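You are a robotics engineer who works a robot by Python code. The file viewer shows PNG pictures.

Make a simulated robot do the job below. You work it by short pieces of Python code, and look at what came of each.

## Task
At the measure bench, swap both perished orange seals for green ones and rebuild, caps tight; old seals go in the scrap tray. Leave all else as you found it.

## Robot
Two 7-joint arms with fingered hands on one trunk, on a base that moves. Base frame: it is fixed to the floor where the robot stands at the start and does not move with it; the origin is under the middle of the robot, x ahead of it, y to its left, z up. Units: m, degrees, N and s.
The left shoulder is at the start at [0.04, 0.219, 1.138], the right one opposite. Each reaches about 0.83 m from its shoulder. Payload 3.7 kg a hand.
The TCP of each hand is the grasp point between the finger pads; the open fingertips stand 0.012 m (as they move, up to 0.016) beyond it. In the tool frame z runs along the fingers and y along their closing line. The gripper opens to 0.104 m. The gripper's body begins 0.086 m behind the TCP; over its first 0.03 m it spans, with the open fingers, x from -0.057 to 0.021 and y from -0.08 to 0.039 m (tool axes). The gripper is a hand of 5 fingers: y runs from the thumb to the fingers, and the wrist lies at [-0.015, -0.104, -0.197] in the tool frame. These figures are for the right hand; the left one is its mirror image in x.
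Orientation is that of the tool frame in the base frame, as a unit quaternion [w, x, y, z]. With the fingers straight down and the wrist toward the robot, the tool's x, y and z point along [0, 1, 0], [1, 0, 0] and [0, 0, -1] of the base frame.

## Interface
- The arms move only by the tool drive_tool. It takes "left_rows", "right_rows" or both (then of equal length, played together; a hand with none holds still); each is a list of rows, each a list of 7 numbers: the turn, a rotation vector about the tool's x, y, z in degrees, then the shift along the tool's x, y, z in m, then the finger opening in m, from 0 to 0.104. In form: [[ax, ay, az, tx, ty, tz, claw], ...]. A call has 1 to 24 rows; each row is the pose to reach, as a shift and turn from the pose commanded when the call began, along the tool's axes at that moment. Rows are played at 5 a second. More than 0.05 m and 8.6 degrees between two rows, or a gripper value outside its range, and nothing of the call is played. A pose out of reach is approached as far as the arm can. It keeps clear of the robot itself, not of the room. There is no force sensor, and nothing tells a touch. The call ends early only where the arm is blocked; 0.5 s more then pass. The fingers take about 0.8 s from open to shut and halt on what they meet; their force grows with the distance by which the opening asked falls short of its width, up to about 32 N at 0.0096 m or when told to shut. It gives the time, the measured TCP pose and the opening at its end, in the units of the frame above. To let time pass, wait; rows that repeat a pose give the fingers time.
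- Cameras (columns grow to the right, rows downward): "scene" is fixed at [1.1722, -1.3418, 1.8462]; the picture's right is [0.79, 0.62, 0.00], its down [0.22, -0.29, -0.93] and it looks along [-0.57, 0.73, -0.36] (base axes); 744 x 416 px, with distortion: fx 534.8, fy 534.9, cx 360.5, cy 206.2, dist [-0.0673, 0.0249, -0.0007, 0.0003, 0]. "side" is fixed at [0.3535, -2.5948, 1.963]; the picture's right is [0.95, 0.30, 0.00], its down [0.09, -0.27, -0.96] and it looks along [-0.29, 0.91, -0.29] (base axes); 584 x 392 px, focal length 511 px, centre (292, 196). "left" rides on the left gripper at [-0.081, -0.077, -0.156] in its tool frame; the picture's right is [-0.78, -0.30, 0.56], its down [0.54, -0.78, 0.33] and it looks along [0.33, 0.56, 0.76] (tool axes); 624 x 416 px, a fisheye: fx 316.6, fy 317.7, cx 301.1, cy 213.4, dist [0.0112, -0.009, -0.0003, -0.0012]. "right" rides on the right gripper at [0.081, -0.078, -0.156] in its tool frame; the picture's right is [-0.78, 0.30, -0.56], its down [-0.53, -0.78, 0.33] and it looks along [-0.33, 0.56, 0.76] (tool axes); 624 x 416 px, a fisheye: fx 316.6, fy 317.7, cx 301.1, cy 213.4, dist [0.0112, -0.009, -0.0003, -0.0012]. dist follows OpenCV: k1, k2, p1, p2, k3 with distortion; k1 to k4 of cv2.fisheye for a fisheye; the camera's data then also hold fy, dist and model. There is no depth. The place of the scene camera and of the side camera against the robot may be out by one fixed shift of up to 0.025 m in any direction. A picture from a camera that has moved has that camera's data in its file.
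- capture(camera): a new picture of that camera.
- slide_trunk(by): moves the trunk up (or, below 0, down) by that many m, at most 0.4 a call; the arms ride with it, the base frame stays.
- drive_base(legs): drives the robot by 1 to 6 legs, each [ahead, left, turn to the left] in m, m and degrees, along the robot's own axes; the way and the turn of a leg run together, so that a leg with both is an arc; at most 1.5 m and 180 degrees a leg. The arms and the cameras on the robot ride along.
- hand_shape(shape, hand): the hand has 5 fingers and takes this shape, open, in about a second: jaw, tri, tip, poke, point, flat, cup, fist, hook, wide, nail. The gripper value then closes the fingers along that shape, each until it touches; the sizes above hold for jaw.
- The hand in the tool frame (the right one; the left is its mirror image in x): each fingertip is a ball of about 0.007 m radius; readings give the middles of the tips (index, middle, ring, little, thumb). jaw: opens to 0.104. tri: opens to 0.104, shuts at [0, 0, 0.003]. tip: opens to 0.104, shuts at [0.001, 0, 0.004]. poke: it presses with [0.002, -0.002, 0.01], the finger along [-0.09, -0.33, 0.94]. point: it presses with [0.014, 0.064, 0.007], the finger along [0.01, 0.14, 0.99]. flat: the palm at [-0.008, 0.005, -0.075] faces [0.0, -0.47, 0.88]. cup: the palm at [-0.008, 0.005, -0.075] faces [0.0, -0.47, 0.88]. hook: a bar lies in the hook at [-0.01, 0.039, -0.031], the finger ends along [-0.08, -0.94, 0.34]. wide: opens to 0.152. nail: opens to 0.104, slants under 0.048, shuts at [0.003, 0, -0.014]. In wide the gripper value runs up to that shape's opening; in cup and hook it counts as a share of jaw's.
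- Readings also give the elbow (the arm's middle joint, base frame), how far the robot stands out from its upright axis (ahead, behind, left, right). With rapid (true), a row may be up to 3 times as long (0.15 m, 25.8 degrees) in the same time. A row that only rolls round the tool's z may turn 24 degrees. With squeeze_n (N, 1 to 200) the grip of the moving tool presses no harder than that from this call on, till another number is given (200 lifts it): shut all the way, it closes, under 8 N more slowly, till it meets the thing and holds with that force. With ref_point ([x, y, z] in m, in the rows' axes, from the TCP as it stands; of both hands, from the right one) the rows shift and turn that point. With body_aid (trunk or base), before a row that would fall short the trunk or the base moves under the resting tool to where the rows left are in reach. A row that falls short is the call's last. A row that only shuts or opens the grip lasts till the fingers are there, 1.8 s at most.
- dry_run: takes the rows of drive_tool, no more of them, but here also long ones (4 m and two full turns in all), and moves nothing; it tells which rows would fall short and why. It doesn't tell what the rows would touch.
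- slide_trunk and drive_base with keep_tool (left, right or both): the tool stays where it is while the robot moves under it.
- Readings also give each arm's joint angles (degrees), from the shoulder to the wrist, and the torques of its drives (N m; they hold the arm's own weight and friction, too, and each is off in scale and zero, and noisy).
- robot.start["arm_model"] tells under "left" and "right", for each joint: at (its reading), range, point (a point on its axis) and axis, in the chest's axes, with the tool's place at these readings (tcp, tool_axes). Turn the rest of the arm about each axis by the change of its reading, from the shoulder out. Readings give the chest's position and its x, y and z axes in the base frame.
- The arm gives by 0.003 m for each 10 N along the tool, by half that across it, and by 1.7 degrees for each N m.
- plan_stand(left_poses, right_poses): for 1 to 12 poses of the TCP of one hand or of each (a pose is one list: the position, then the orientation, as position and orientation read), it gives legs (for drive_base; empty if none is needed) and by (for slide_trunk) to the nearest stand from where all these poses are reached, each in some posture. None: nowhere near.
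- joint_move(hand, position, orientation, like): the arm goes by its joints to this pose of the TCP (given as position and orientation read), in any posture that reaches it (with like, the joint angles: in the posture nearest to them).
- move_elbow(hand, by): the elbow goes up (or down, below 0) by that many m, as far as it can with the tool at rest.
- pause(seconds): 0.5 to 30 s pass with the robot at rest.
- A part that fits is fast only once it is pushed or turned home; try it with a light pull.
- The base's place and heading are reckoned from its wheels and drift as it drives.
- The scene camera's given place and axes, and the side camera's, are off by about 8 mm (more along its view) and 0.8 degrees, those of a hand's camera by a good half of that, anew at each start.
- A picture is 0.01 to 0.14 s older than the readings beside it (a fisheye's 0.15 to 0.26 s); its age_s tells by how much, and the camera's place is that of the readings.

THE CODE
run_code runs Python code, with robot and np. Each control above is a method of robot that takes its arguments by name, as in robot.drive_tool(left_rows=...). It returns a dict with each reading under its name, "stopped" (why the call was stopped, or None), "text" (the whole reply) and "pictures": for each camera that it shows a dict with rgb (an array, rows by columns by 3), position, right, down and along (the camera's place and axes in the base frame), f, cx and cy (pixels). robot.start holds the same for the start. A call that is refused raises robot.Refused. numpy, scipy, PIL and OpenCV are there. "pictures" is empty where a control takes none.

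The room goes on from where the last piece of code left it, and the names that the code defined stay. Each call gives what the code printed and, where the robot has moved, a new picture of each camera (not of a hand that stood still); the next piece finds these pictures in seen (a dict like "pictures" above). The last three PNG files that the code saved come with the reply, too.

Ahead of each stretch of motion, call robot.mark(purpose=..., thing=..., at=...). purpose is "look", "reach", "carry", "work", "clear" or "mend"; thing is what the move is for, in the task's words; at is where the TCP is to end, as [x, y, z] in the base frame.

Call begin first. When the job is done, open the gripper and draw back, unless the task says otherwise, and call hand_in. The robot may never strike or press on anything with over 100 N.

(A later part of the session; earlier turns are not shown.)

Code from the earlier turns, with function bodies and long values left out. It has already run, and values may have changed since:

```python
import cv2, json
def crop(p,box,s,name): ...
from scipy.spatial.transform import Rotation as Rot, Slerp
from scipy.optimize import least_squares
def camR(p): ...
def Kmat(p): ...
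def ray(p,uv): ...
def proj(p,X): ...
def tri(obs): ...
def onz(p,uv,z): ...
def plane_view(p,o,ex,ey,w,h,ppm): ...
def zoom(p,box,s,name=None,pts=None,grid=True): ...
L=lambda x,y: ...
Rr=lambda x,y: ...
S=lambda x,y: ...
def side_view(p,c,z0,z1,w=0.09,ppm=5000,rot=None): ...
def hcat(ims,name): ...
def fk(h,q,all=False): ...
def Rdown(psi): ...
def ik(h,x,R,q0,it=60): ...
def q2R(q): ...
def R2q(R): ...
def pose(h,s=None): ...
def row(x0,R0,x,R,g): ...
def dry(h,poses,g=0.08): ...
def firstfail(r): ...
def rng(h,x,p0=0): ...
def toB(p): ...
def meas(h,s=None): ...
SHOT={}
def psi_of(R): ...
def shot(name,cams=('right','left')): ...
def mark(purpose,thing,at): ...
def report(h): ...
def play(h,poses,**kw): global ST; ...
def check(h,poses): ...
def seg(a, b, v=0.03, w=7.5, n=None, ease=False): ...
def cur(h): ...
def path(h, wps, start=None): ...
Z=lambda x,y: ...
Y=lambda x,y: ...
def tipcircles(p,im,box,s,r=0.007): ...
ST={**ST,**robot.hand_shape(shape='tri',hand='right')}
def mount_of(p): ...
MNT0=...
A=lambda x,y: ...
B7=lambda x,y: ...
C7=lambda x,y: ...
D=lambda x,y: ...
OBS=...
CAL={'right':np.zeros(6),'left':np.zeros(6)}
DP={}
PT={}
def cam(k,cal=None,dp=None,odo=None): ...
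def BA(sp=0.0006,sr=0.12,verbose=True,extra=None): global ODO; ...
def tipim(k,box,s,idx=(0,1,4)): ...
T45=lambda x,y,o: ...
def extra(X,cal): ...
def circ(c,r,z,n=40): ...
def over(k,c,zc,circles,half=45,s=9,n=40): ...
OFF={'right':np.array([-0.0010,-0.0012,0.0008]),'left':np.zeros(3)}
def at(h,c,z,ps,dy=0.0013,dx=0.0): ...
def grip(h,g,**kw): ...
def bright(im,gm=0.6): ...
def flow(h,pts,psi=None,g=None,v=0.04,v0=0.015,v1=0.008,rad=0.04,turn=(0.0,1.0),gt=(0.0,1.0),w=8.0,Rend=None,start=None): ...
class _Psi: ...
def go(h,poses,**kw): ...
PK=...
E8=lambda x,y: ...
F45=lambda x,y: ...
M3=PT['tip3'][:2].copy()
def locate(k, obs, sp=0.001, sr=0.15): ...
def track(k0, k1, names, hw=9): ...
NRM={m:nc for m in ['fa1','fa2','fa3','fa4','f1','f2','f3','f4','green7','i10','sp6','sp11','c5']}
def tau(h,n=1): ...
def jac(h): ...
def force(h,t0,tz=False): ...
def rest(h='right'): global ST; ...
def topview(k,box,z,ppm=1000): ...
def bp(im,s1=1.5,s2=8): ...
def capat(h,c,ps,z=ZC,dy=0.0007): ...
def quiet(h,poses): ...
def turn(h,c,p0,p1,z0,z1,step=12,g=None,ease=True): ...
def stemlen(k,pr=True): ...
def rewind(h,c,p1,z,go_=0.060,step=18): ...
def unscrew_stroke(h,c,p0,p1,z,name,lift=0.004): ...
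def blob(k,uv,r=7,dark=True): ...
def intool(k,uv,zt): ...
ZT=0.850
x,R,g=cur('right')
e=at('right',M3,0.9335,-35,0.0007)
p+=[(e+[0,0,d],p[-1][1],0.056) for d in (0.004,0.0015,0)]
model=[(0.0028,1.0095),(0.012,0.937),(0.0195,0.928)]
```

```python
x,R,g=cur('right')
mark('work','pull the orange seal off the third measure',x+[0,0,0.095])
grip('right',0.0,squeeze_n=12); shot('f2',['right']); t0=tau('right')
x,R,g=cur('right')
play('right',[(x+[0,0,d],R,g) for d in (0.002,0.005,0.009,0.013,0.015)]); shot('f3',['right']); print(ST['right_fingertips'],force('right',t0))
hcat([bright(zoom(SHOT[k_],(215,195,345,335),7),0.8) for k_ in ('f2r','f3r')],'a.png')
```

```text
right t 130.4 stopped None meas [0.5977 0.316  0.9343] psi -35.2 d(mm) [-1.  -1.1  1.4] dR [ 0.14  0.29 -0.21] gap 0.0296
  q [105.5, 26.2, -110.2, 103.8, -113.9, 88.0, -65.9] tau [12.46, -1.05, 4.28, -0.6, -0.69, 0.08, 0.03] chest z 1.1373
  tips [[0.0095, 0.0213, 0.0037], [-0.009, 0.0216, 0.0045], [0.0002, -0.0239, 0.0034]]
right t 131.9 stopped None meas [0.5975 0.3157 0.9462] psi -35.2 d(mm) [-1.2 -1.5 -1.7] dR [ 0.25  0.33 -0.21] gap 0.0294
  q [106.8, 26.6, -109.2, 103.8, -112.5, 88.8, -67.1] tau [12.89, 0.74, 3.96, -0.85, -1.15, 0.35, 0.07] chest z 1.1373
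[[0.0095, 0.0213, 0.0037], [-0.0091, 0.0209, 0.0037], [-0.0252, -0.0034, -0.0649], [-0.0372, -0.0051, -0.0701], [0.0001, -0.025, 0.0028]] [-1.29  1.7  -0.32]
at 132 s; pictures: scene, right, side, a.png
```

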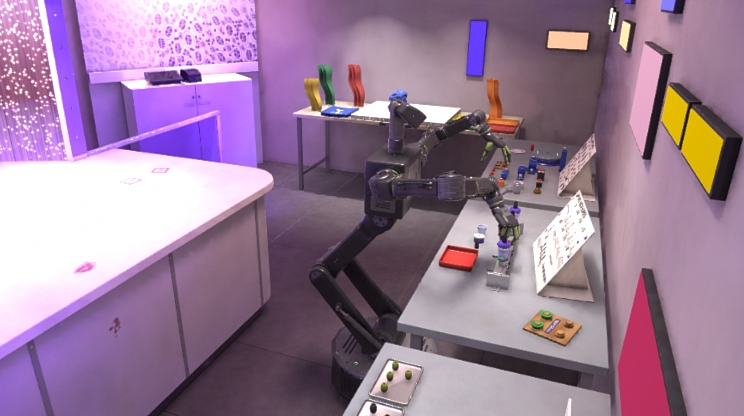

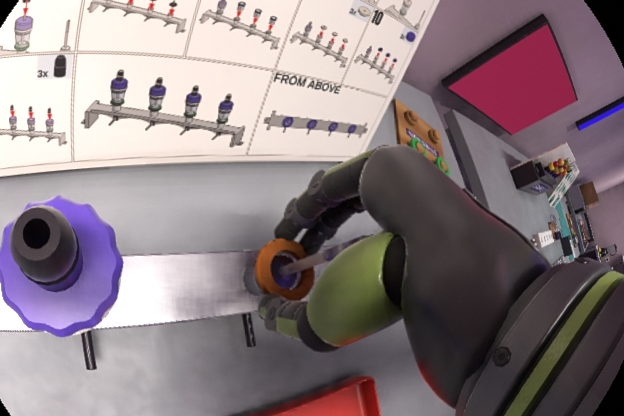

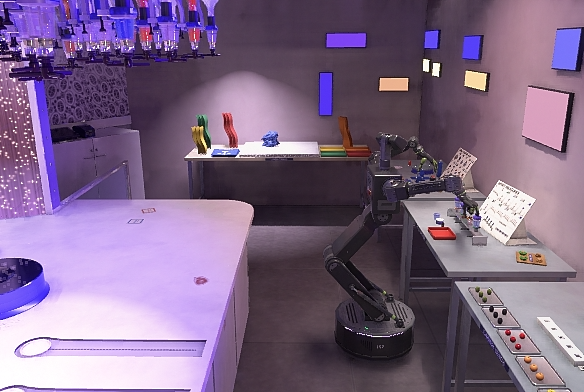

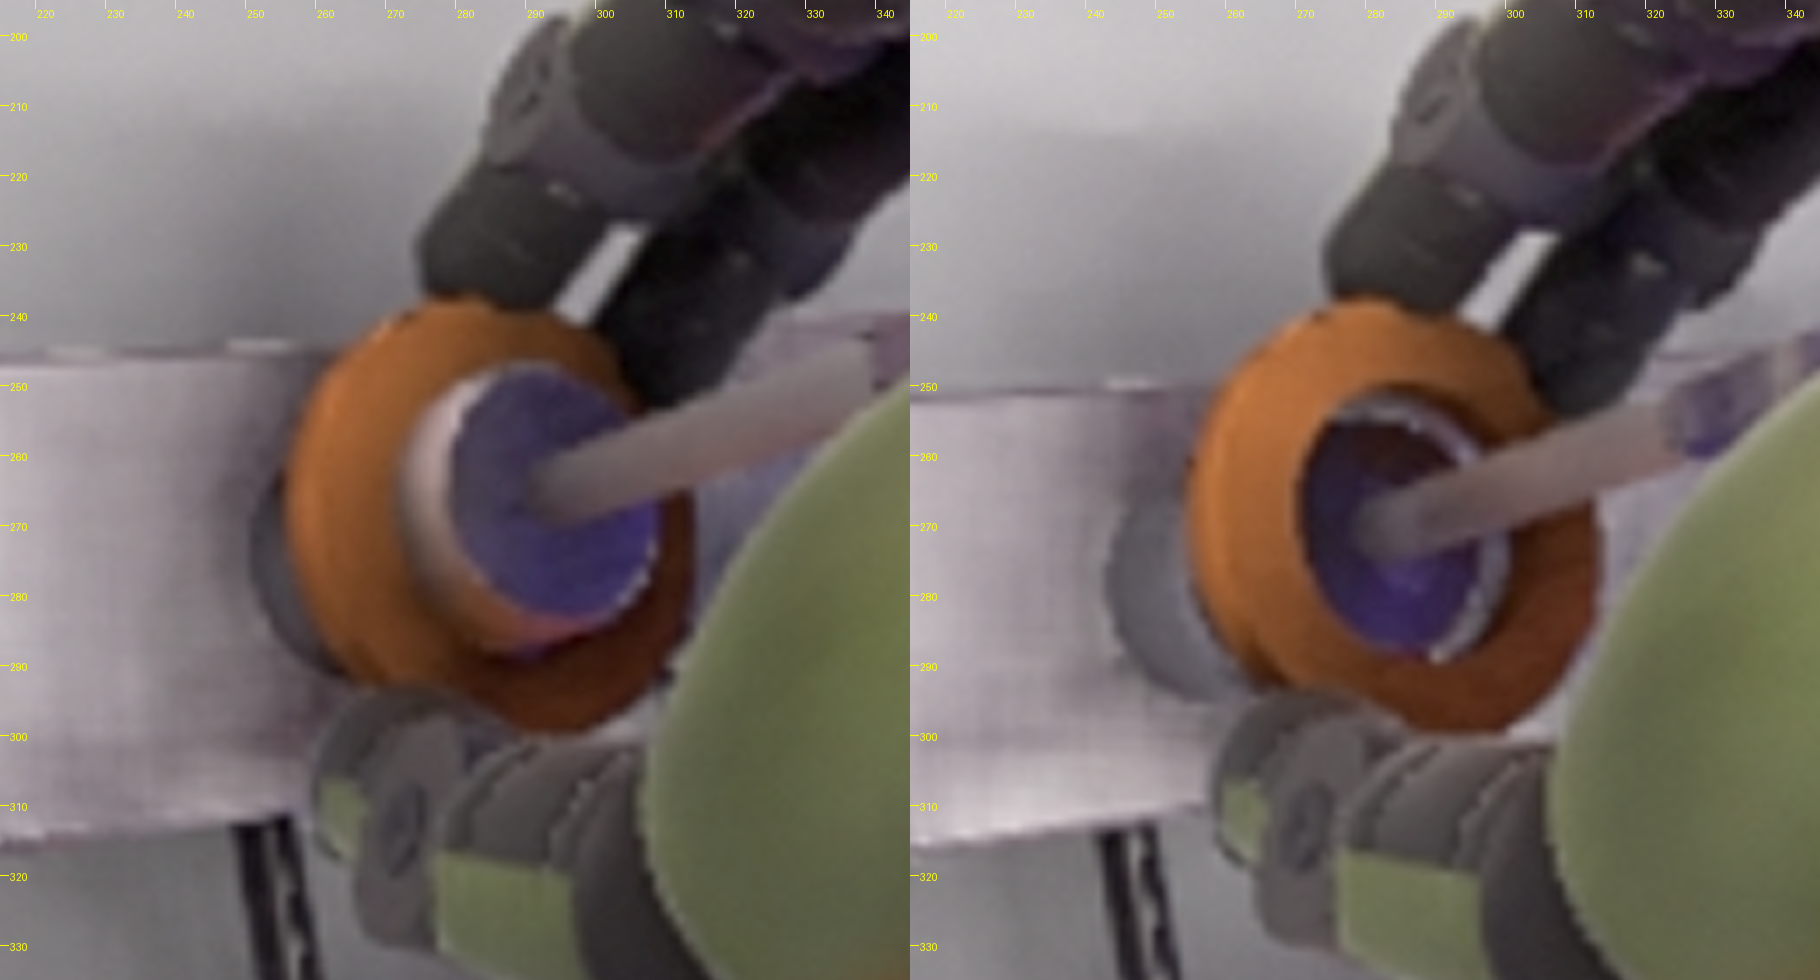

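```python
x,R,g=cur('right')
for c,ps in [((0.44,0.305),-35),((0.44,0.305),-50),((0.445,0.25),-50)]:
    e=at('right',c,0.8675,ps,0)
    p=flow('right',[(x[0],x[1],1.06),(e[0]+0.03,e[1],1.04),(e[0],e[1],0.95),e],psi=ps,rad=0.035,v0=0.012,v1=0.004,turn=(0.3,0.8)); print(c,ps,len(p),quiet('right',p))
```

```text
(0.44, 0.305) -35 15 True
(0.44, 0.305) -50 15 True
(0.445, 0.25) -50 15 True
at 132 s; pictures: scene, side
```

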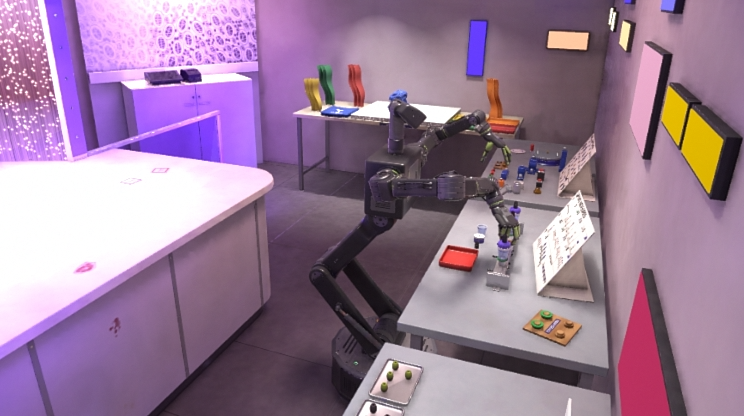

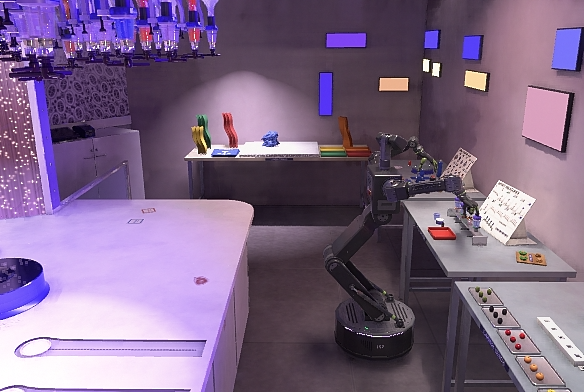

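```python
e=at('right',(0.437,0.257),0.8685,-50,0)
mark('carry','old orange seal, to the scrap tray',e)
p=flow('right',[(x[0],x[1],1.06),(e[0]+0.04,e[1]+0.012,1.04),(e[0],e[1],0.95),e],psi=-50,rad=0.035,v0=0.012,v1=0.004,turn=(0.3,0.8))
if go('right',p):
    x,R,g=cur('right'); mark('clear','old orange seal',x+[0,0,0.03])
    if ST['right_finger_gap']>0.02: play('right',[(x,R,0.036),(x,R,0.044),(x+[0,0,0.004],R,0.052),(x+[0,0,0.016],R,0.056)])
shot('f4',['right'])
```

```text
right t 135.3 stopped None meas [0.437  0.257  0.8687] psi -50.2 d(mm) [-0.4 -0.8  0.8] dR [-0.2  -0.16 -0.16] gap 0.0293
  q [106.4, 31.5, -123.7, 135.7, -114.7, 96.2, -24.9] tau [9.5, -0.54, 2.76, 0.13, -0.61, 0.67, 0.05] chest z 1.1353
right t 137.7 stopped None meas [0.4356 0.2553 0.8843] psi -50.1 d(mm) [-1.8 -2.5  0.4] dR [-0.22 -0.04 -0.06] gap 0.0557
  q [108.6, 32.4, -122.1, 136.5, -112.2, 96.8, -26.3] tau [10.06, 0.13, 2.82, -0.23, -0.5, 0.65, -0.01] chest z 1.1353
at 138 s; pictures: scene, right, side
```

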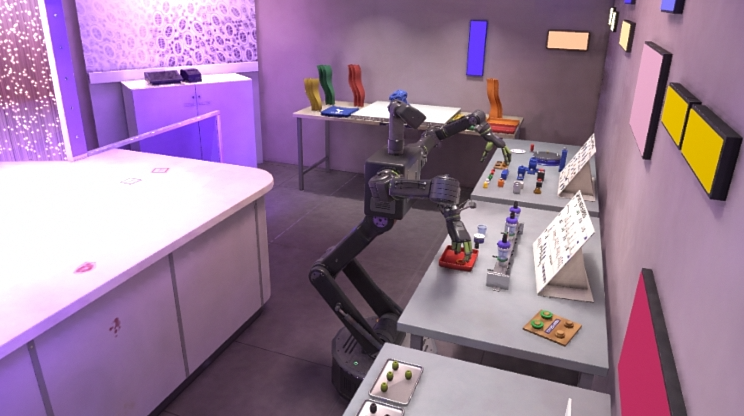

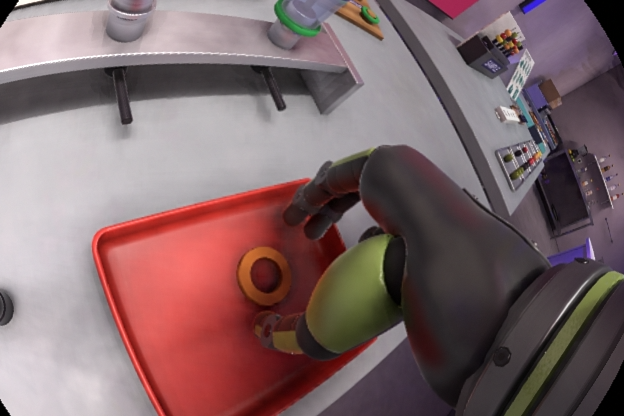

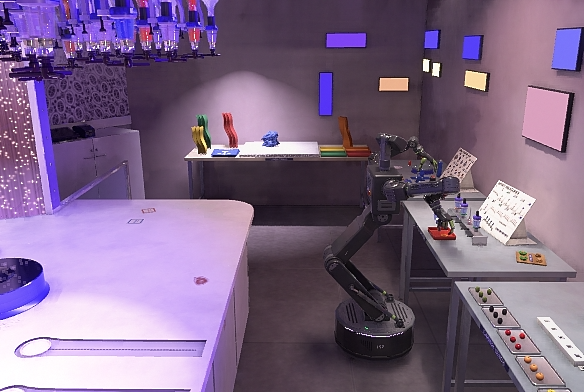

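```python
x,R,g=cur('right')
e=at('right',PT['g1'],0.905,-45,0.0007)
mark('reach','new green seal on the board',e-[0,0,0.035])
p=flow('right',[(x[0]+0.01,x[1]-0.01,0.96),(0.52,0.09,0.97),(e[0]-0.02,e[1]+0.005,0.96),e],psi=-45,g=0.058,rad=0.08,v=0.045,v0=0.015,v1=0.008)
print(len(p)); go('right',p); rest(); shot('g1',['right'])
def camc(k):
    # pose taken from the command plus its mean offset (steadier than one reading)
    p=SHOT[k]; x,R=p['cmd']; xm,Rm=p['meas']; h=p['cam']
    Rt=Rot.from_rotvec(np.radians(ROFF[h])).as_matrix()@R
    DP[k]=np.r_[0.75*(x+OFF[h]-xm),0.6*Rot.from_matrix(Rt@Rm.T).as_rotvec()]; return cam(k)
ROFF={'right':np.array([-0.05,0.17,-0.03]),'left':np.zeros(3)}
camc('g1r')
bright(over('g1r',PT['g1'],0.868,[(0.009,0.8695),(0.0195,0.865)],110,5),0.8).save('a.png')
```

```text
16
right t 141.5 stopped None meas [ 0.7714 -0.0295  0.9052] psi -45.3 d(mm) [ 1.2 -0.8  0.8] dR [ 0.06  0.25 -0.28] gap 0.0576
  q [93.5, 31.8, -115.9, 31.3, -97.0, 55.0, -126.5] tau [15.87, 0.39, 1.63, -1.51, -0.9, -0.41, 0.08] chest z 1.1369
right t 142.0 stopped None meas [ 0.7715 -0.0297  0.9052] psi -45.3 d(mm) [ 1.2 -1.   0.8] dR [ 0.06  0.25 -0.28] gap 0.0576
  q [93.5, 31.8, -115.9, 31.3, -97.0, 54.9, -126.5] tau [15.59, 0.02, 1.85, -1.56, -0.8, -0.35, 0.06] chest z 1.1369
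at 142 s; pictures: scene, right, side, a.png
```

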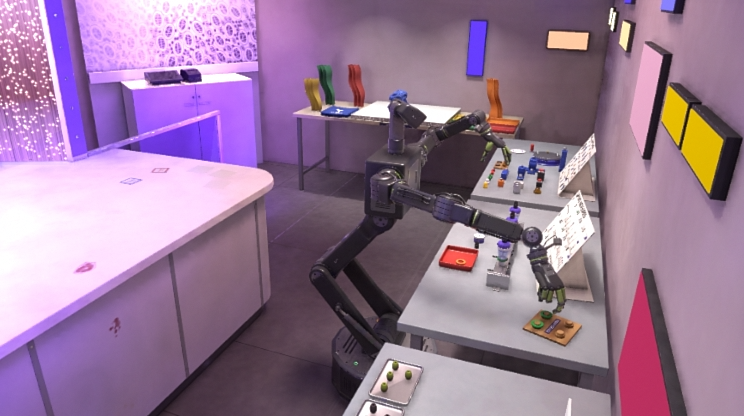

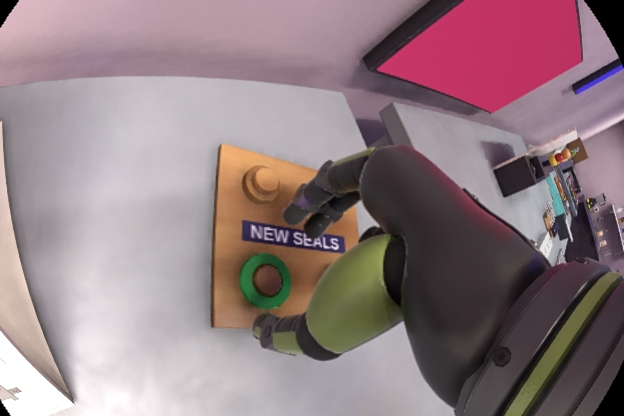

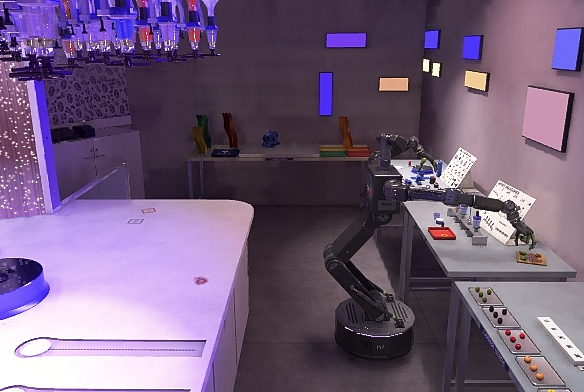

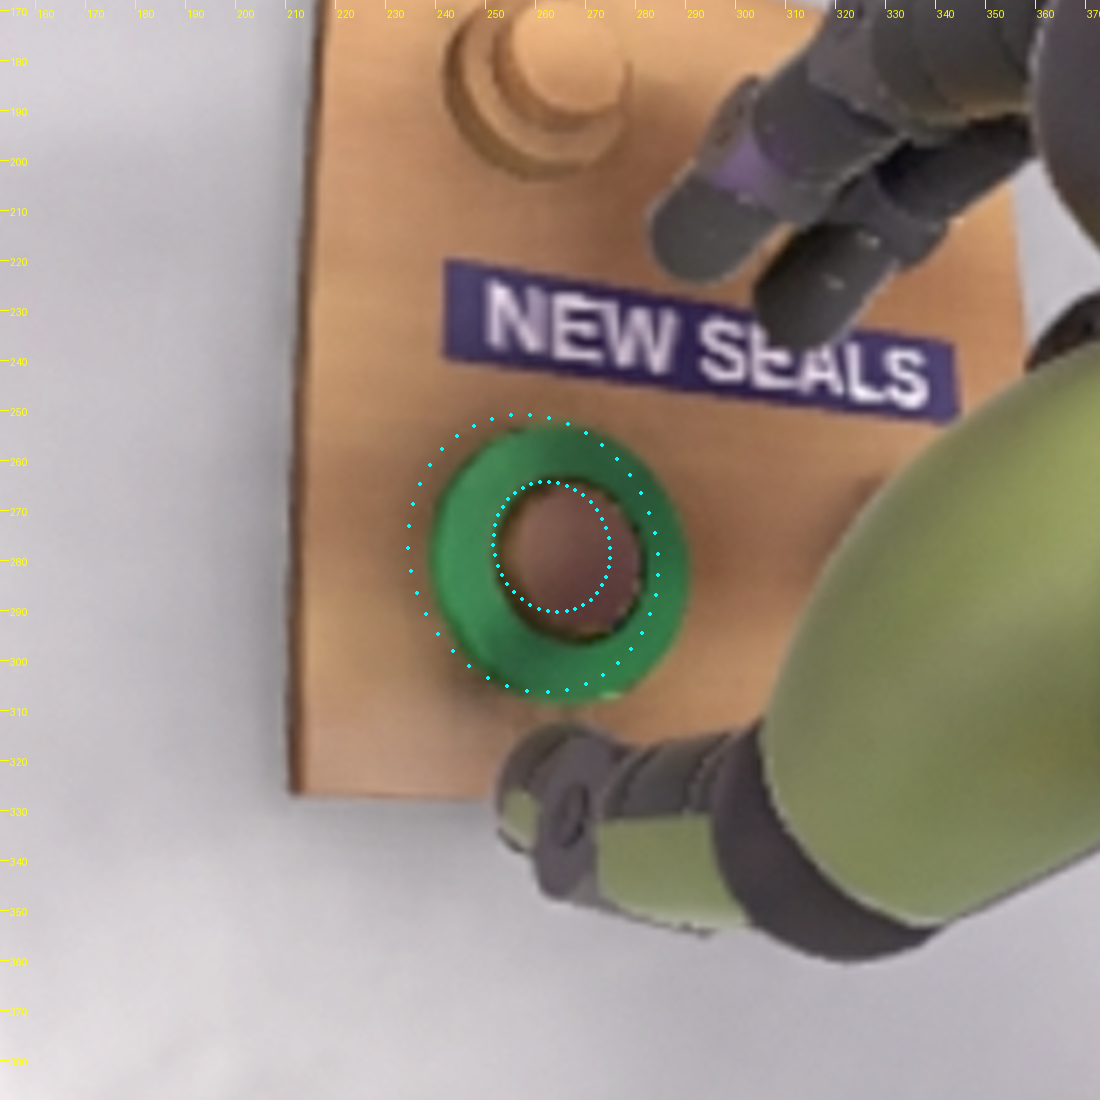

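```python
def torus_pts(c,Rm=0.016,r=0.0035,nrm=None):
    a=np.linspace(0,2*np.pi,72,endpoint=False)[:,None]; b=np.linspace(-np.pi/2,np.pi/2,9)[None,:]
    X=np.stack([(Rm+r*np.cos(b))*np.cos(a),(Rm+r*np.cos(b))*np.sin(a),r*np.sin(b)+0*a],-1).reshape(-1,3)
    return X+np.array(c)
def hull_res(q,pts):
    from scipy.spatial import ConvexHull
    eq=ConvexHull(q).equations; return (pts@eq[:,:2].T+eq[:,2]).max(1)
def colour_edge(k,c,kind,rad=0.027,up=4):
    p=cam(k); q=proj(p,c); rp=rad/np.linalg.norm(np.array(c)-p['position'])*330+3
    x0,y0=int(q[0]-rp),int(q[1]-rp); n=int(2*rp)
    im=np.asarray(zoom(p,(x0,y0,x0+n,y0+n),up,grid=False)).astype(float)+1
    s=(im[...,1]-im[...,0])/(im[...,1]+im[...,0]) if kind=='green' else (im[...,0]-im[...,2])/(im[...,0]+im[...,2])
    m=(s>(0.13 if kind=='green' else 0.33)).astype(np.uint8)
    cs=cv2.findContours(m,cv2.RETR_EXTERNAL,cv2.CHAIN_APPROX_NONE)[0]
    cs=[cc for cc in cs if np.linalg.norm(cc[:,0].mean(0)/up+[x0,y0]-q)<rp*0.7 and len(cc)>20]
    cc=np.concatenate(cs)[:,0].astype(np.float32); h=cv2.convexHull(cc)
    d=np.array([abs(cv2.pointPolygonTest(h,(float(a),float(b)),True)) for a,b in cc])
    return cc[d<1.5][::3]/up+[x0,y0]
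CARD=['fa1','fa2','fa3','fa4','f1','f2','f3','f4','green7','i10','sp11','c5']
for k in ['b3r','b1r','f1r','a3r','f2r']:
    camc(k); o=track('a2r',k,CARD); print(k,len(o),end=' ')
    if len(o)>2: print((locate(k,o,sp=0.0007)[0]-SHOT[k]['cmd'][0])*1000)
    else: print()
# radius from the orange seal
E=colour_edge('f1r',[M3[0],M3[1],0.928],'orange')
s=least_squares(lambda v:hull_res(proj(cam('f1r'),torus_pts([v[0],v[1],0.928],v[2])),E),[M3[0],M3[1],0.016],loss='soft_l1',f_scale=0.4,x_scale=0.001); print('orange',s.x,np.std(s.fun))
for nm,ks in (('g1',['g1r','b3r','a3r','a2r','f1r']),('g2',['b3r','a3r','a2r'])):
    c0=PT[nm]-[0,0,0.003]; Es={k:colour_edge(k,c0,'green') for k in ks}
    f=lambda v:np.concatenate([hull_res(proj(cam(k),torus_pts(v[:3],v[3])),Es[k]) for k in ks])
    s=least_squares(f,np.r_[c0,0.016],loss='soft_l1',f_scale=0.4,x_scale=0.001); print(nm,s.x,np.std(s.fun))
    if nm=='g1':
        G1=s.x[:3]
        s=least_squares(lambda v:hull_res(proj(cam('g1r'),torus_pts(v,0.016)),Es['g1r']),c0,loss='soft_l1',f_scale=0.4,x_scale=0.001); print('size only',s.x,np.std(s.fun))
    else: G2=s.x[:3]
hcat([bright(over(k,G1,G1[2],[(0.0195,G1[2])],hf,s_),0.8) for k,hf,s_ in (('g1r',40,6),('b3r',20,12),('f1r',20,12),('a6r',20,12))],'a.png')
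```

```text
b3r 0 
b1r 5 [-1.0143 -0.1453  0.0209]
f1r 9 [-1.1255 -0.6989  1.0476]
a3r 8 [-1.7918 -0.693  -0.0276]
f2r 9 [-0.8423 -1.2071  1.0879]
orange [0.5985 0.3159 0.0162] 0.39114343731355106
g1 [ 0.7679 -0.0327  0.8655  0.0162] 2.3253070710803323
size only [ 0.7677 -0.032   0.8669] 0.19281572733655666
g2 [ 0.7483 -0.111   0.8585  0.0174] 2.224503883803416
at 142 s; pictures: a.png
```

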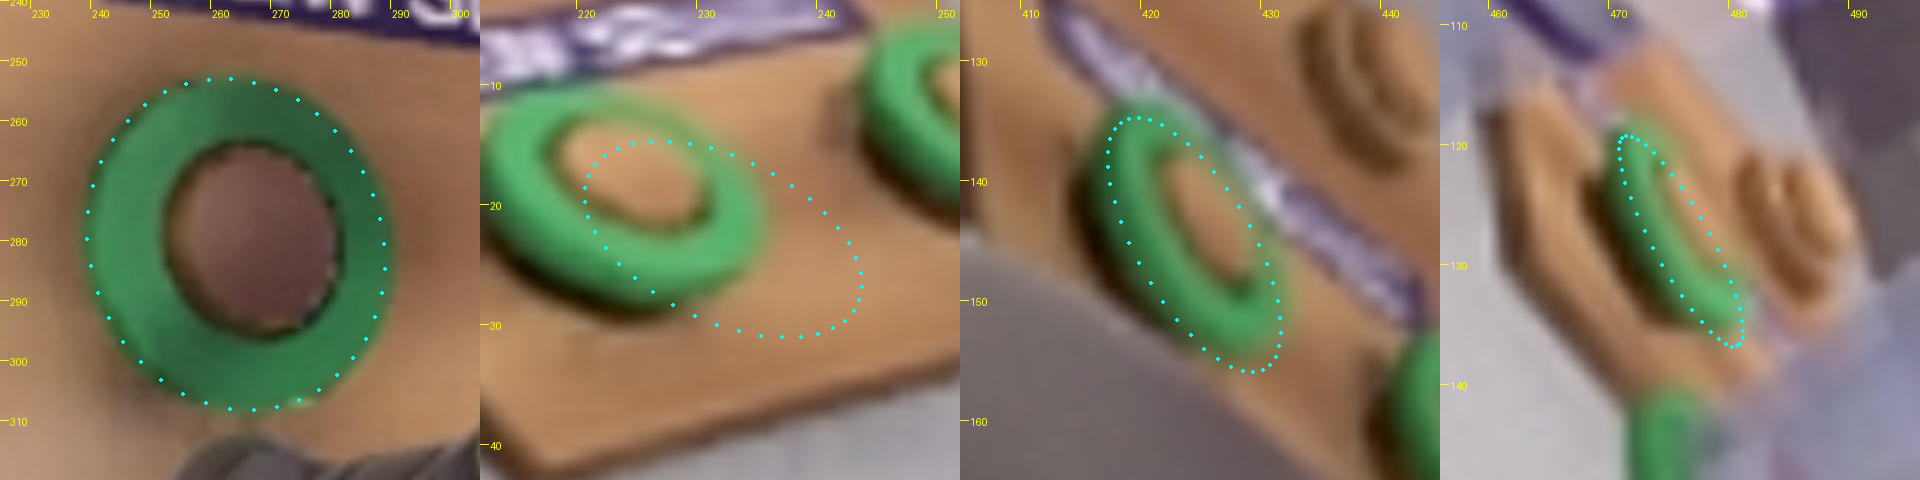

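```python
for nm,ks in (('g1',['g1r','a3r','a2r','f1r','f2r']),('g2',['a3r','a2r','f1r'])):
    c0=(np.array([0.7677,-0.032,0.867]) if nm=='g1' else PT[nm]+[-0.002,-0.002,-0.003]); Es={k:colour_edge(k,c0,'green') for k in ks}
    f=lambda v:np.concatenate([hull_res(proj(cam(k),torus_pts(v[:3],0.0162)),Es[k]) for k in ks])
    s=least_squares(f,c0,loss='soft_l1',f_scale=0.4,x_scale=0.001); print(nm,s.x,np.std(s.fun),[np.std(hull_res(proj(cam(k),torus_pts(s.x,0.0162)),Es[k])).round(2) for k in ks])
    if nm=='g1': G1=s.x[:3]
    else: G2=s.x[:3]
hcat([bright(over(k,G1,G1[2],[(0.0197,G1[2])],hf,s_),0.8) for k,hf,s_ in (('g1r',40,6),('a3r',20,12),('f1r',20,12),('a6r',20,12))],'a.png')
print('board corner', tri([(cam('g1r'),(213.5,326.5)),(cam('a2r'),OBS['a2r']['brd1'])]))
```

```text
g1 [ 0.7679 -0.0326  0.8657] 0.6440576677969436 [np.float64(0.26), np.float64(0.88), np.float64(0.71), np.float64(0.89), np.float64(0.87)]
g2 [ 0.7438 -0.1007  0.8656] 0.30695612763082375 [np.float64(0.32), np.float64(0.32), np.float64(0.26)]
board corner (array([0.7509, 0.0104, 0.8524]), [array([-1.3, -1.2]), array([0.6, 0.2])])
at 142 s; pictures: a.png
```

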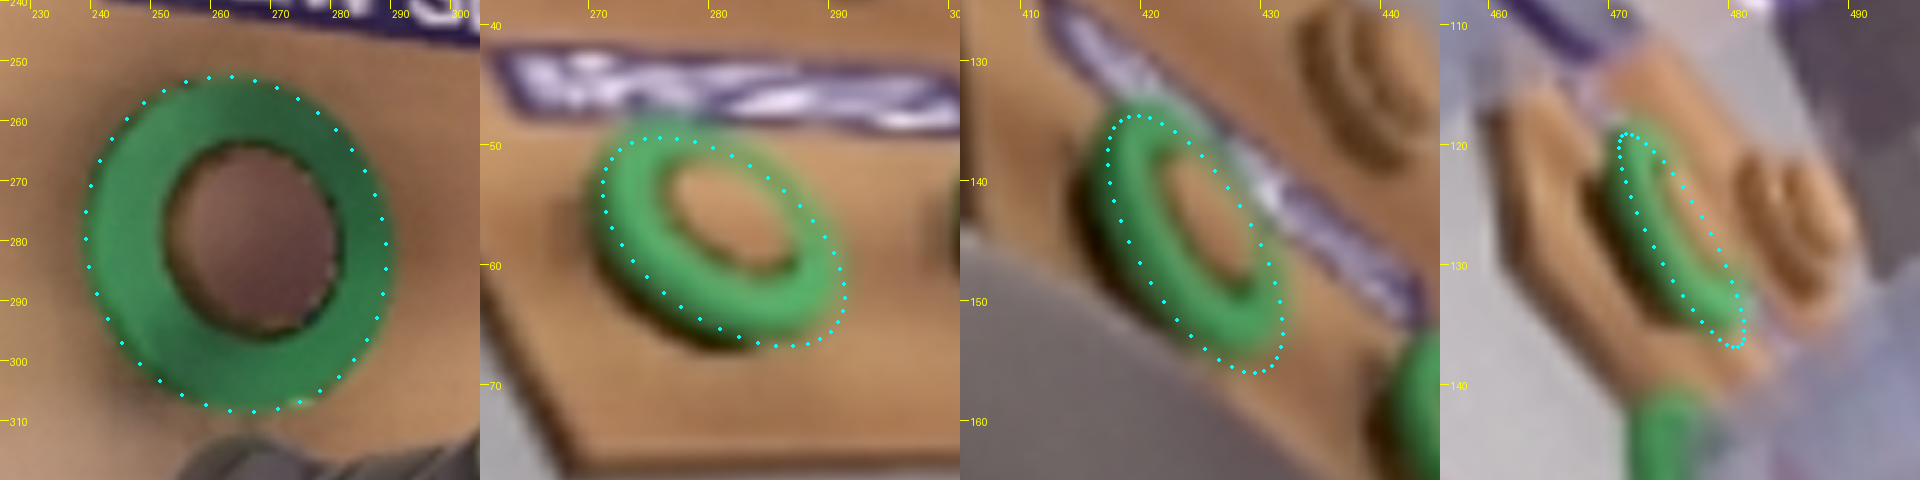

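```python
e=at('right',(0.7678,-0.0323),0.8720,-45,0.0002)
mark('reach','new green seal on the board',e)
go('right',flow('right',[e+[0,0,0.015],e],g=0.054,v0=0.008,v1=0.004,rad=0.01))
grip('right',0.0,squeeze_n=12); shot('g2',['right'])
x,R,g=cur('right'); mark('work','lift the green seal off its peg',x+[0,0,0.02])
play('right',[(x+[0,0,d],R,g) for d in (0.002,0.006,0.012,0.018,0.020)]); shot('g3',['right'])
hcat([bright(zoom(SHOT[k_],(230,205,335,325),6),0.8) for k_ in ('f3r','g2r','g3r')],'a.png')
```

```text
right t 143.8 stopped None meas [ 0.7672 -0.0334  0.8707] psi -45.3 d(mm) [-0.9 -2.1 -0.7] dR [ 0.06  0.25 -0.28] gap 0.0542
  q [90.0, 32.1, -116.1, 31.1, -97.7, 51.6, -124.8] tau [15.66, 0.69, 1.68, -1.53, -0.86, -0.3, 0.06] chest z 1.1369
right t 145.1 stopped None meas [ 0.7675 -0.0329  0.871 ] psi -45.3 d(mm) [-0.6 -1.5 -0.4] dR [ 0.06  0.25 -0.28] gap 0.0305
  q [90.0, 31.9, -116.0, 30.9, -97.6, 51.7, -125.0] tau [15.54, 0.26, 1.71, -1.71, -0.74, -0.28, 0.04] chest z 1.1369
  tips [[0.0089, 0.0205, 0.005], [-0.0091, 0.021, 0.004], [0.0003, -0.0278, 0.0029]]
right t 146.6 stopped None meas [ 0.7675 -0.0331  0.8912] psi -45.3 d(mm) [-0.5 -1.8 -0.2] dR [ 0.06  0.25 -0.28] gap 0.0289
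  q [92.5, 33.0, -116.1, 33.2, -98.0, 53.6, -124.8] tau [15.01, -0.29, 1.88, -1.73, -0.82, -0.35, 0.06] chest z 1.1369
at 147 s; pictures: scene, right, side, a.png
```

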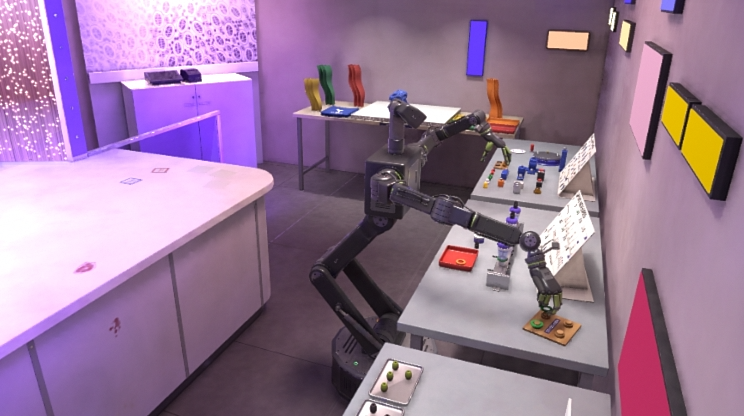

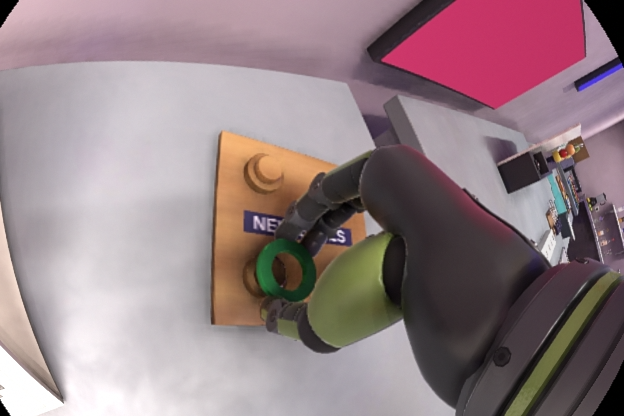

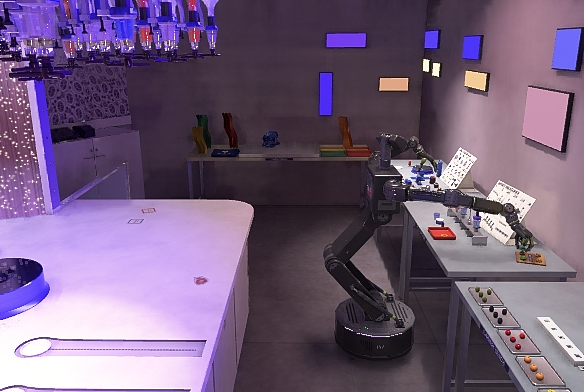

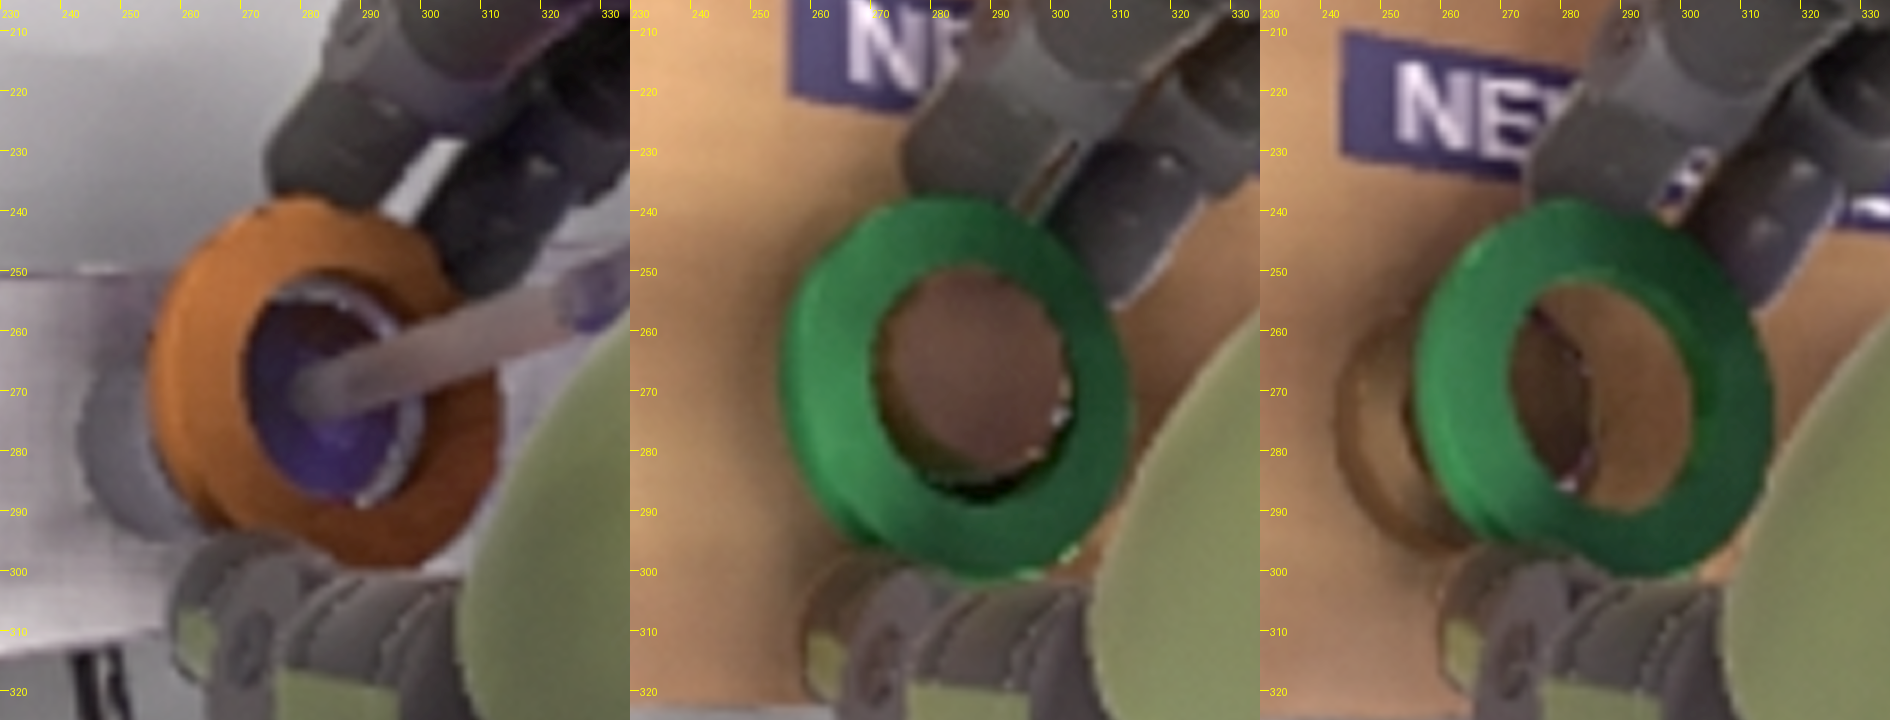

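```python
def toolcam(k):
    p=dict(SHOT[k]); c=p['cam']; t,M=MNT0[c]; p['position']=t+CAL[c][:3]; p['right'],p['down'],p['along']=M@Rot.from_rotvec(CAL[c][3:]).as_matrix().T; return p
def seal_in_tool(k,kind):
    x,R=cam(k)['tool']; E=colour_edge(k,x+R@[0,0,0.006],kind); p=toolcam(k); T0=torus_pts([0,0,0],0.0162)
    f=lambda v:np.r_[hull_res(proj(p,T0@Rot.from_rotvec([v[3],v[4],0]).as_matrix().T+v[:3]),E)/0.3/3,(v[2]-0.0055)/0.001]
    s=least_squares(f,[0,0,0.0055,0,0],loss='soft_l1',f_scale=0.3,x_scale=[0.001]*3+[0.02]*2); print(k,(s.x[:3]*1000).round(1),np.degrees(s.x[3:]).round(1),'res',np.std(s.fun[:-1]).round(2)); return s.x
so=seal_in_tool('f2r','orange'); seal_in_tool('f3r','orange'); seal_in_tool('g2r','green'); sg=seal_in_tool('g3r','green')
x,R,g=cur('right')
e=at('right',M3,0.9490,-35,sg[1],sg[0])
mark('carry','green seal, onto the third measure',e-[0,0,0.016])
p=flow('right',[(x[0],x[1],0.96),(0.70,0.08,1.05),(0.63,0.25,1.075),(e[0],e[1],1.065),e],psi=-35,rad=0.05,v=0.04,v0=0.012,v1=0.005,turn=(0.1,0.7))
print(len(p),[tuple(q[0].round(3)) for q in p[-9:]])
```

```text
f2r [0.2 0.3 5.4] [-3.1  0.2] res 0.78
f3r [ 0.5 -0.1  5.7] [-3.5 -0.3] res 0.89
g2r [ 1.1 -1.   4.1] [-2.4  1.7] res 0.7
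g3r [-0.6 -0.2  5.7] [-3.3 -2.9] res 0.69
19 [(np.float64(0.635), np.float64(0.237), np.float64(1.072)), (np.float64(0.62), np.float64(0.273), np.float64(1.071)), (np.float64(0.606), np.float64(0.304), np.float64(1.06)), (np.float64(0.6), np.float64(0.316), np.float64(1.032)), (np.float64(0.6), np.float64(0.317), np.float64(1.006)), (np.float64(0.6), np.float64(0.317), np.float64(0.984)), (np.float64(0.6), np.float64(0.317), np.float64(0.967)), (np.float64(0.6), np.float64(0.317), np.float64(0.955)), (np.float64(0.6), np.float64(0.317), np.float64(0.948))]
at 147 s; pictures: none, as the robot has not moved
```

```python
p=flow('right',[(x[0],x[1],0.96),(0.70,0.08,1.05),(0.63,0.25,1.075),(e[0],e[1],1.07),e],psi=-35,rad=0.04,v=0.04,v0=0.012,v1=0.005,turn=(0.1,0.7))
go('right',p); rest(); shot('g4',['right']); camc('g4r')
o=track('f1r','g4r',CARD); print(len(o),(locate('g4r',o,sp=0.0007)[0]-SHOT['g4r']['cmd'][0])*1000)
sg=seal_in_tool('g4r','green'); xt,Rt=cam('g4r')['tool']; print('seal centre',xt+Rt@sg[:3],'M3',M3)
hcat([bright(zoom(SHOT[k_],(230,215,330,320),9),0.7) for k_ in ('f3r','g4r')],'a.png')
```

```text
right t 151.2 stopped None meas [0.6005 0.3184 0.9505] psi -35.2 d(mm) [0.7 1.3 2.1] dR [ 0.07  0.15 -0.21] gap 0.0281
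  q [115.1, 22.6, -119.4, 102.9, -106.1, 80.6, -64.6] tau [12.55, 0.83, 3.62, -1.51, -0.99, 0.39, -0.01] chest z 1.1369
right t 151.7 stopped None meas [0.6005 0.3184 0.9507] psi -35.2 d(mm) [0.7 1.3 2.3] dR [ 0.07  0.15 -0.21] gap 0.0281
  q [115.1, 22.7, -119.4, 102.9, -106.1, 80.6, -64.6] tau [12.63, 0.9, 3.55, -1.49, -1.05, 0.38, 0.02] chest z 1.1369
10 [0.8907 1.773  2.0675]
g4r [ 0.1 -0.3  4.5] [-4.5 -1.6] res 0.62
seal centre [0.6005 0.3191 0.946 ] M3 [0.5989 0.3159]
at 152 s; pictures: scene, right, side, a.png
```

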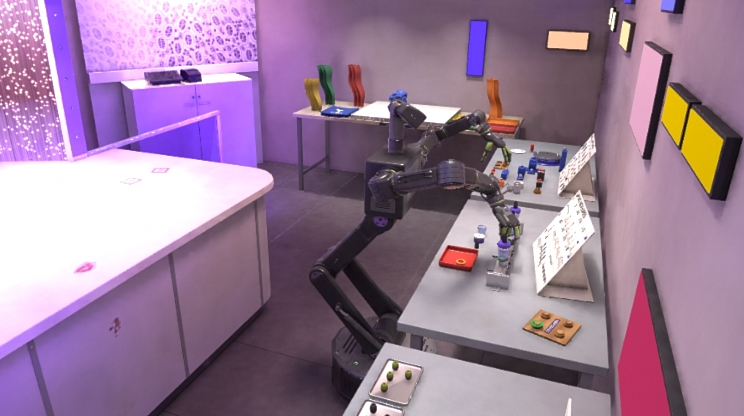

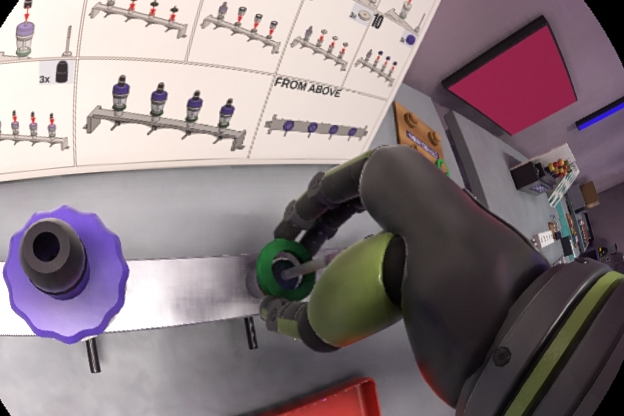

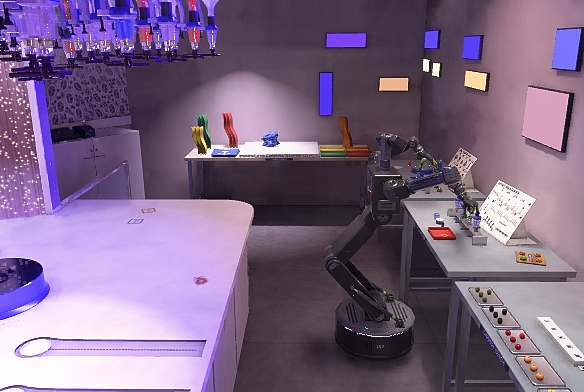

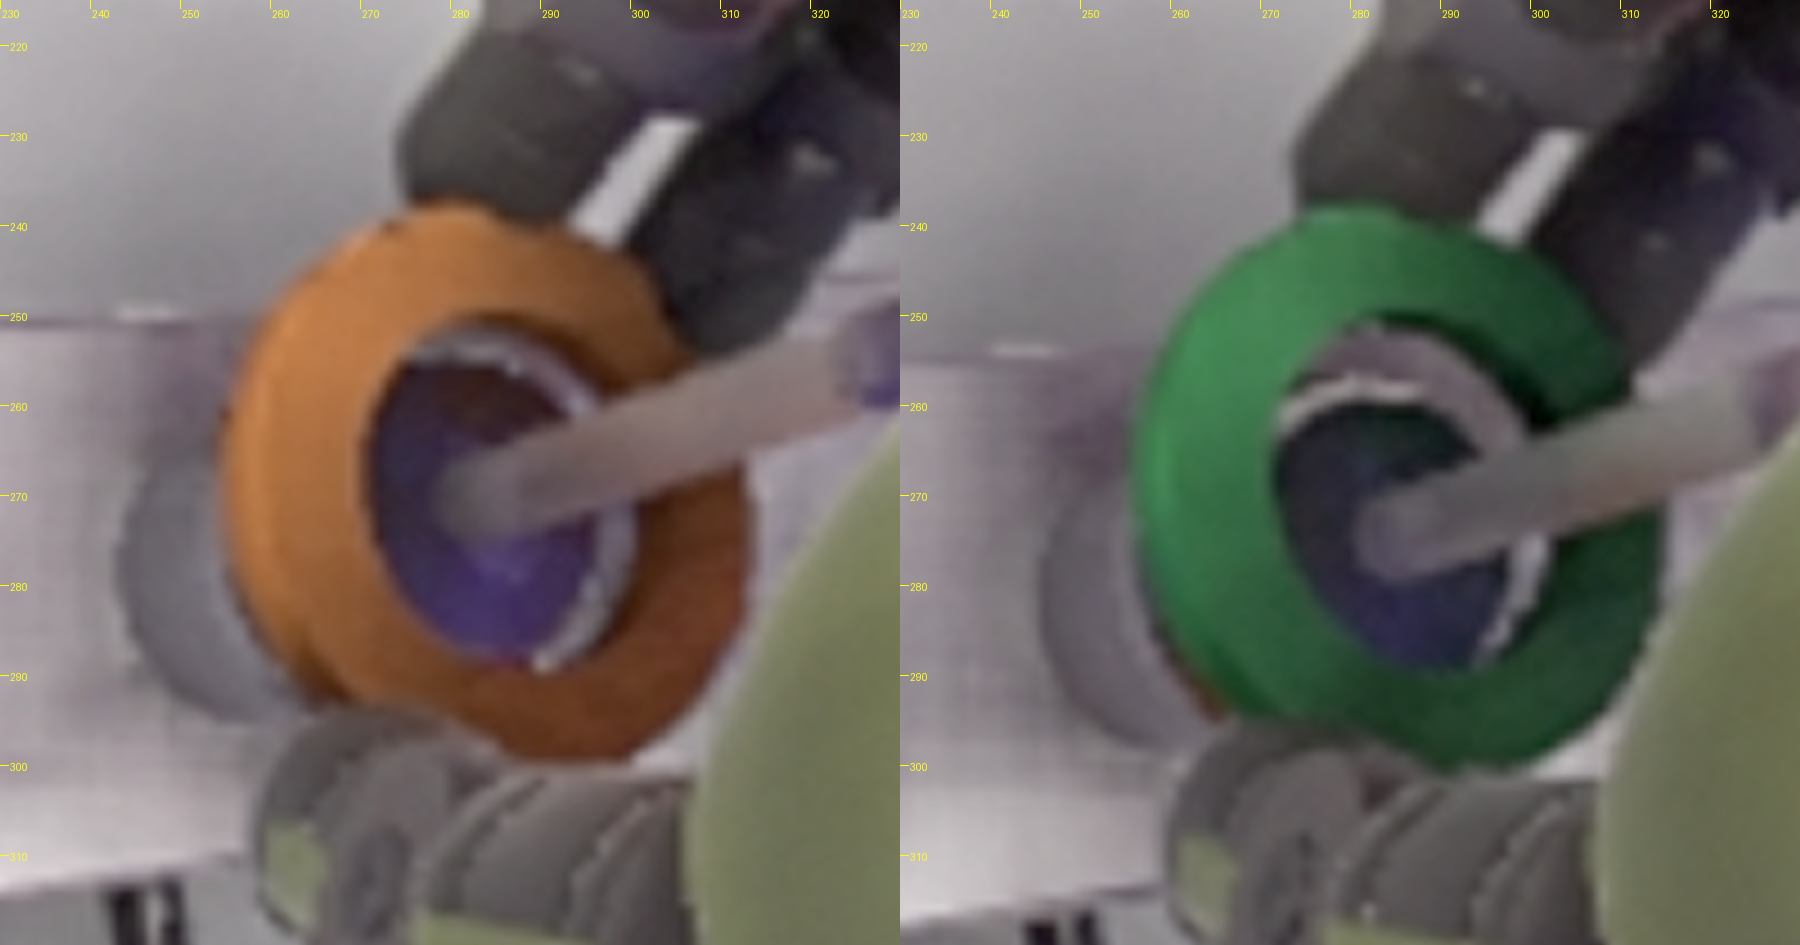

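```python
for m in ('tip1','tip2','tip3','tip4'): NRM[m]=np.array([0,0,1.])
def fix(k,ref,extra_obs=None,names=None,use_tip=True):
    camc(k); DP[k]=DP[k]*0.4
    o={}
    for it in range(2):
        o=track(ref,k,names or CARD+['lever1','lever2','lever3'])
        if use_tip:
            for m in (use_tip if isinstance(use_tip,list) else ['tip2']):
                p=cam(k); q=proj(p,PT[m]); r=0.0052/np.linalg.norm(PT[m]-p['position'])*320
                if r<q[0]<623-r and r<q[1]<415-r: o[m]=blob(k,q,r)
        if extra_obs: o.update(extra_obs)
        x,R=locate(k,o,sp=0.001)
    e=proj(cam(k),np.array([PT[m] for m in o]))-np.array(list(o.values()))
    print(k,'n',len(o),'true',x,'true-cmd',((x-SHOT[k]['cmd'][0])*1000).round(1),'dR',np.degrees(Rot.from_matrix(R@SHOT[k]['cmd'][1].T).as_rotvec()).round(2),'rms %.2f'%np.sqrt((e**2).mean()),{m:tuple(ee.round(1).tolist()) for m,ee in zip(o,e) if abs(ee).max()>0.9})
    return x,R
for k in ('f1r','f2r','g4r'): fix(k,'a1r')
for k,kind in (('f2r','orange'),('g4r','green')):
    v=seal_in_tool(k,kind); xt,Rt=cam(k)['tool']; print(xt+Rt@v[:3])
mod=[(0.0028,0.937),(0.0115,0.937),(0.0028,0.9795)]
hcat([bright(over(k,M3,0.945,mod,45,10,24),0.7) for k in ('f2r','g4r')],'a.png')
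```

```text
f1r n 7 true [0.5975 0.3166 0.9333] true-cmd [-1.2 -0.5  0.4] dR [ 0.16  0.29 -0.22] rms 0.11 {}
f2r n 7 true [0.5977 0.3161 0.9333] true-cmd [-1.  -1.1  0.4] dR [ 0.14  0.33 -0.25] rms 0.10 {}
g4r n 8 true [0.6009 0.3189 0.9501] true-cmd [1.1 1.8 1.7] dR [ 0.2   0.37 -0.27] rms 0.12 {}
f2r [0.2 0.3 5.4] [-3.1  0.2] res 0.78
[0.598  0.316  0.9279]
g4r [ 0.1 -0.3  4.5] [-4.5 -1.6] res 0.62
[0.6007 0.3192 0.9457]
at 152 s; pictures: a.png
```

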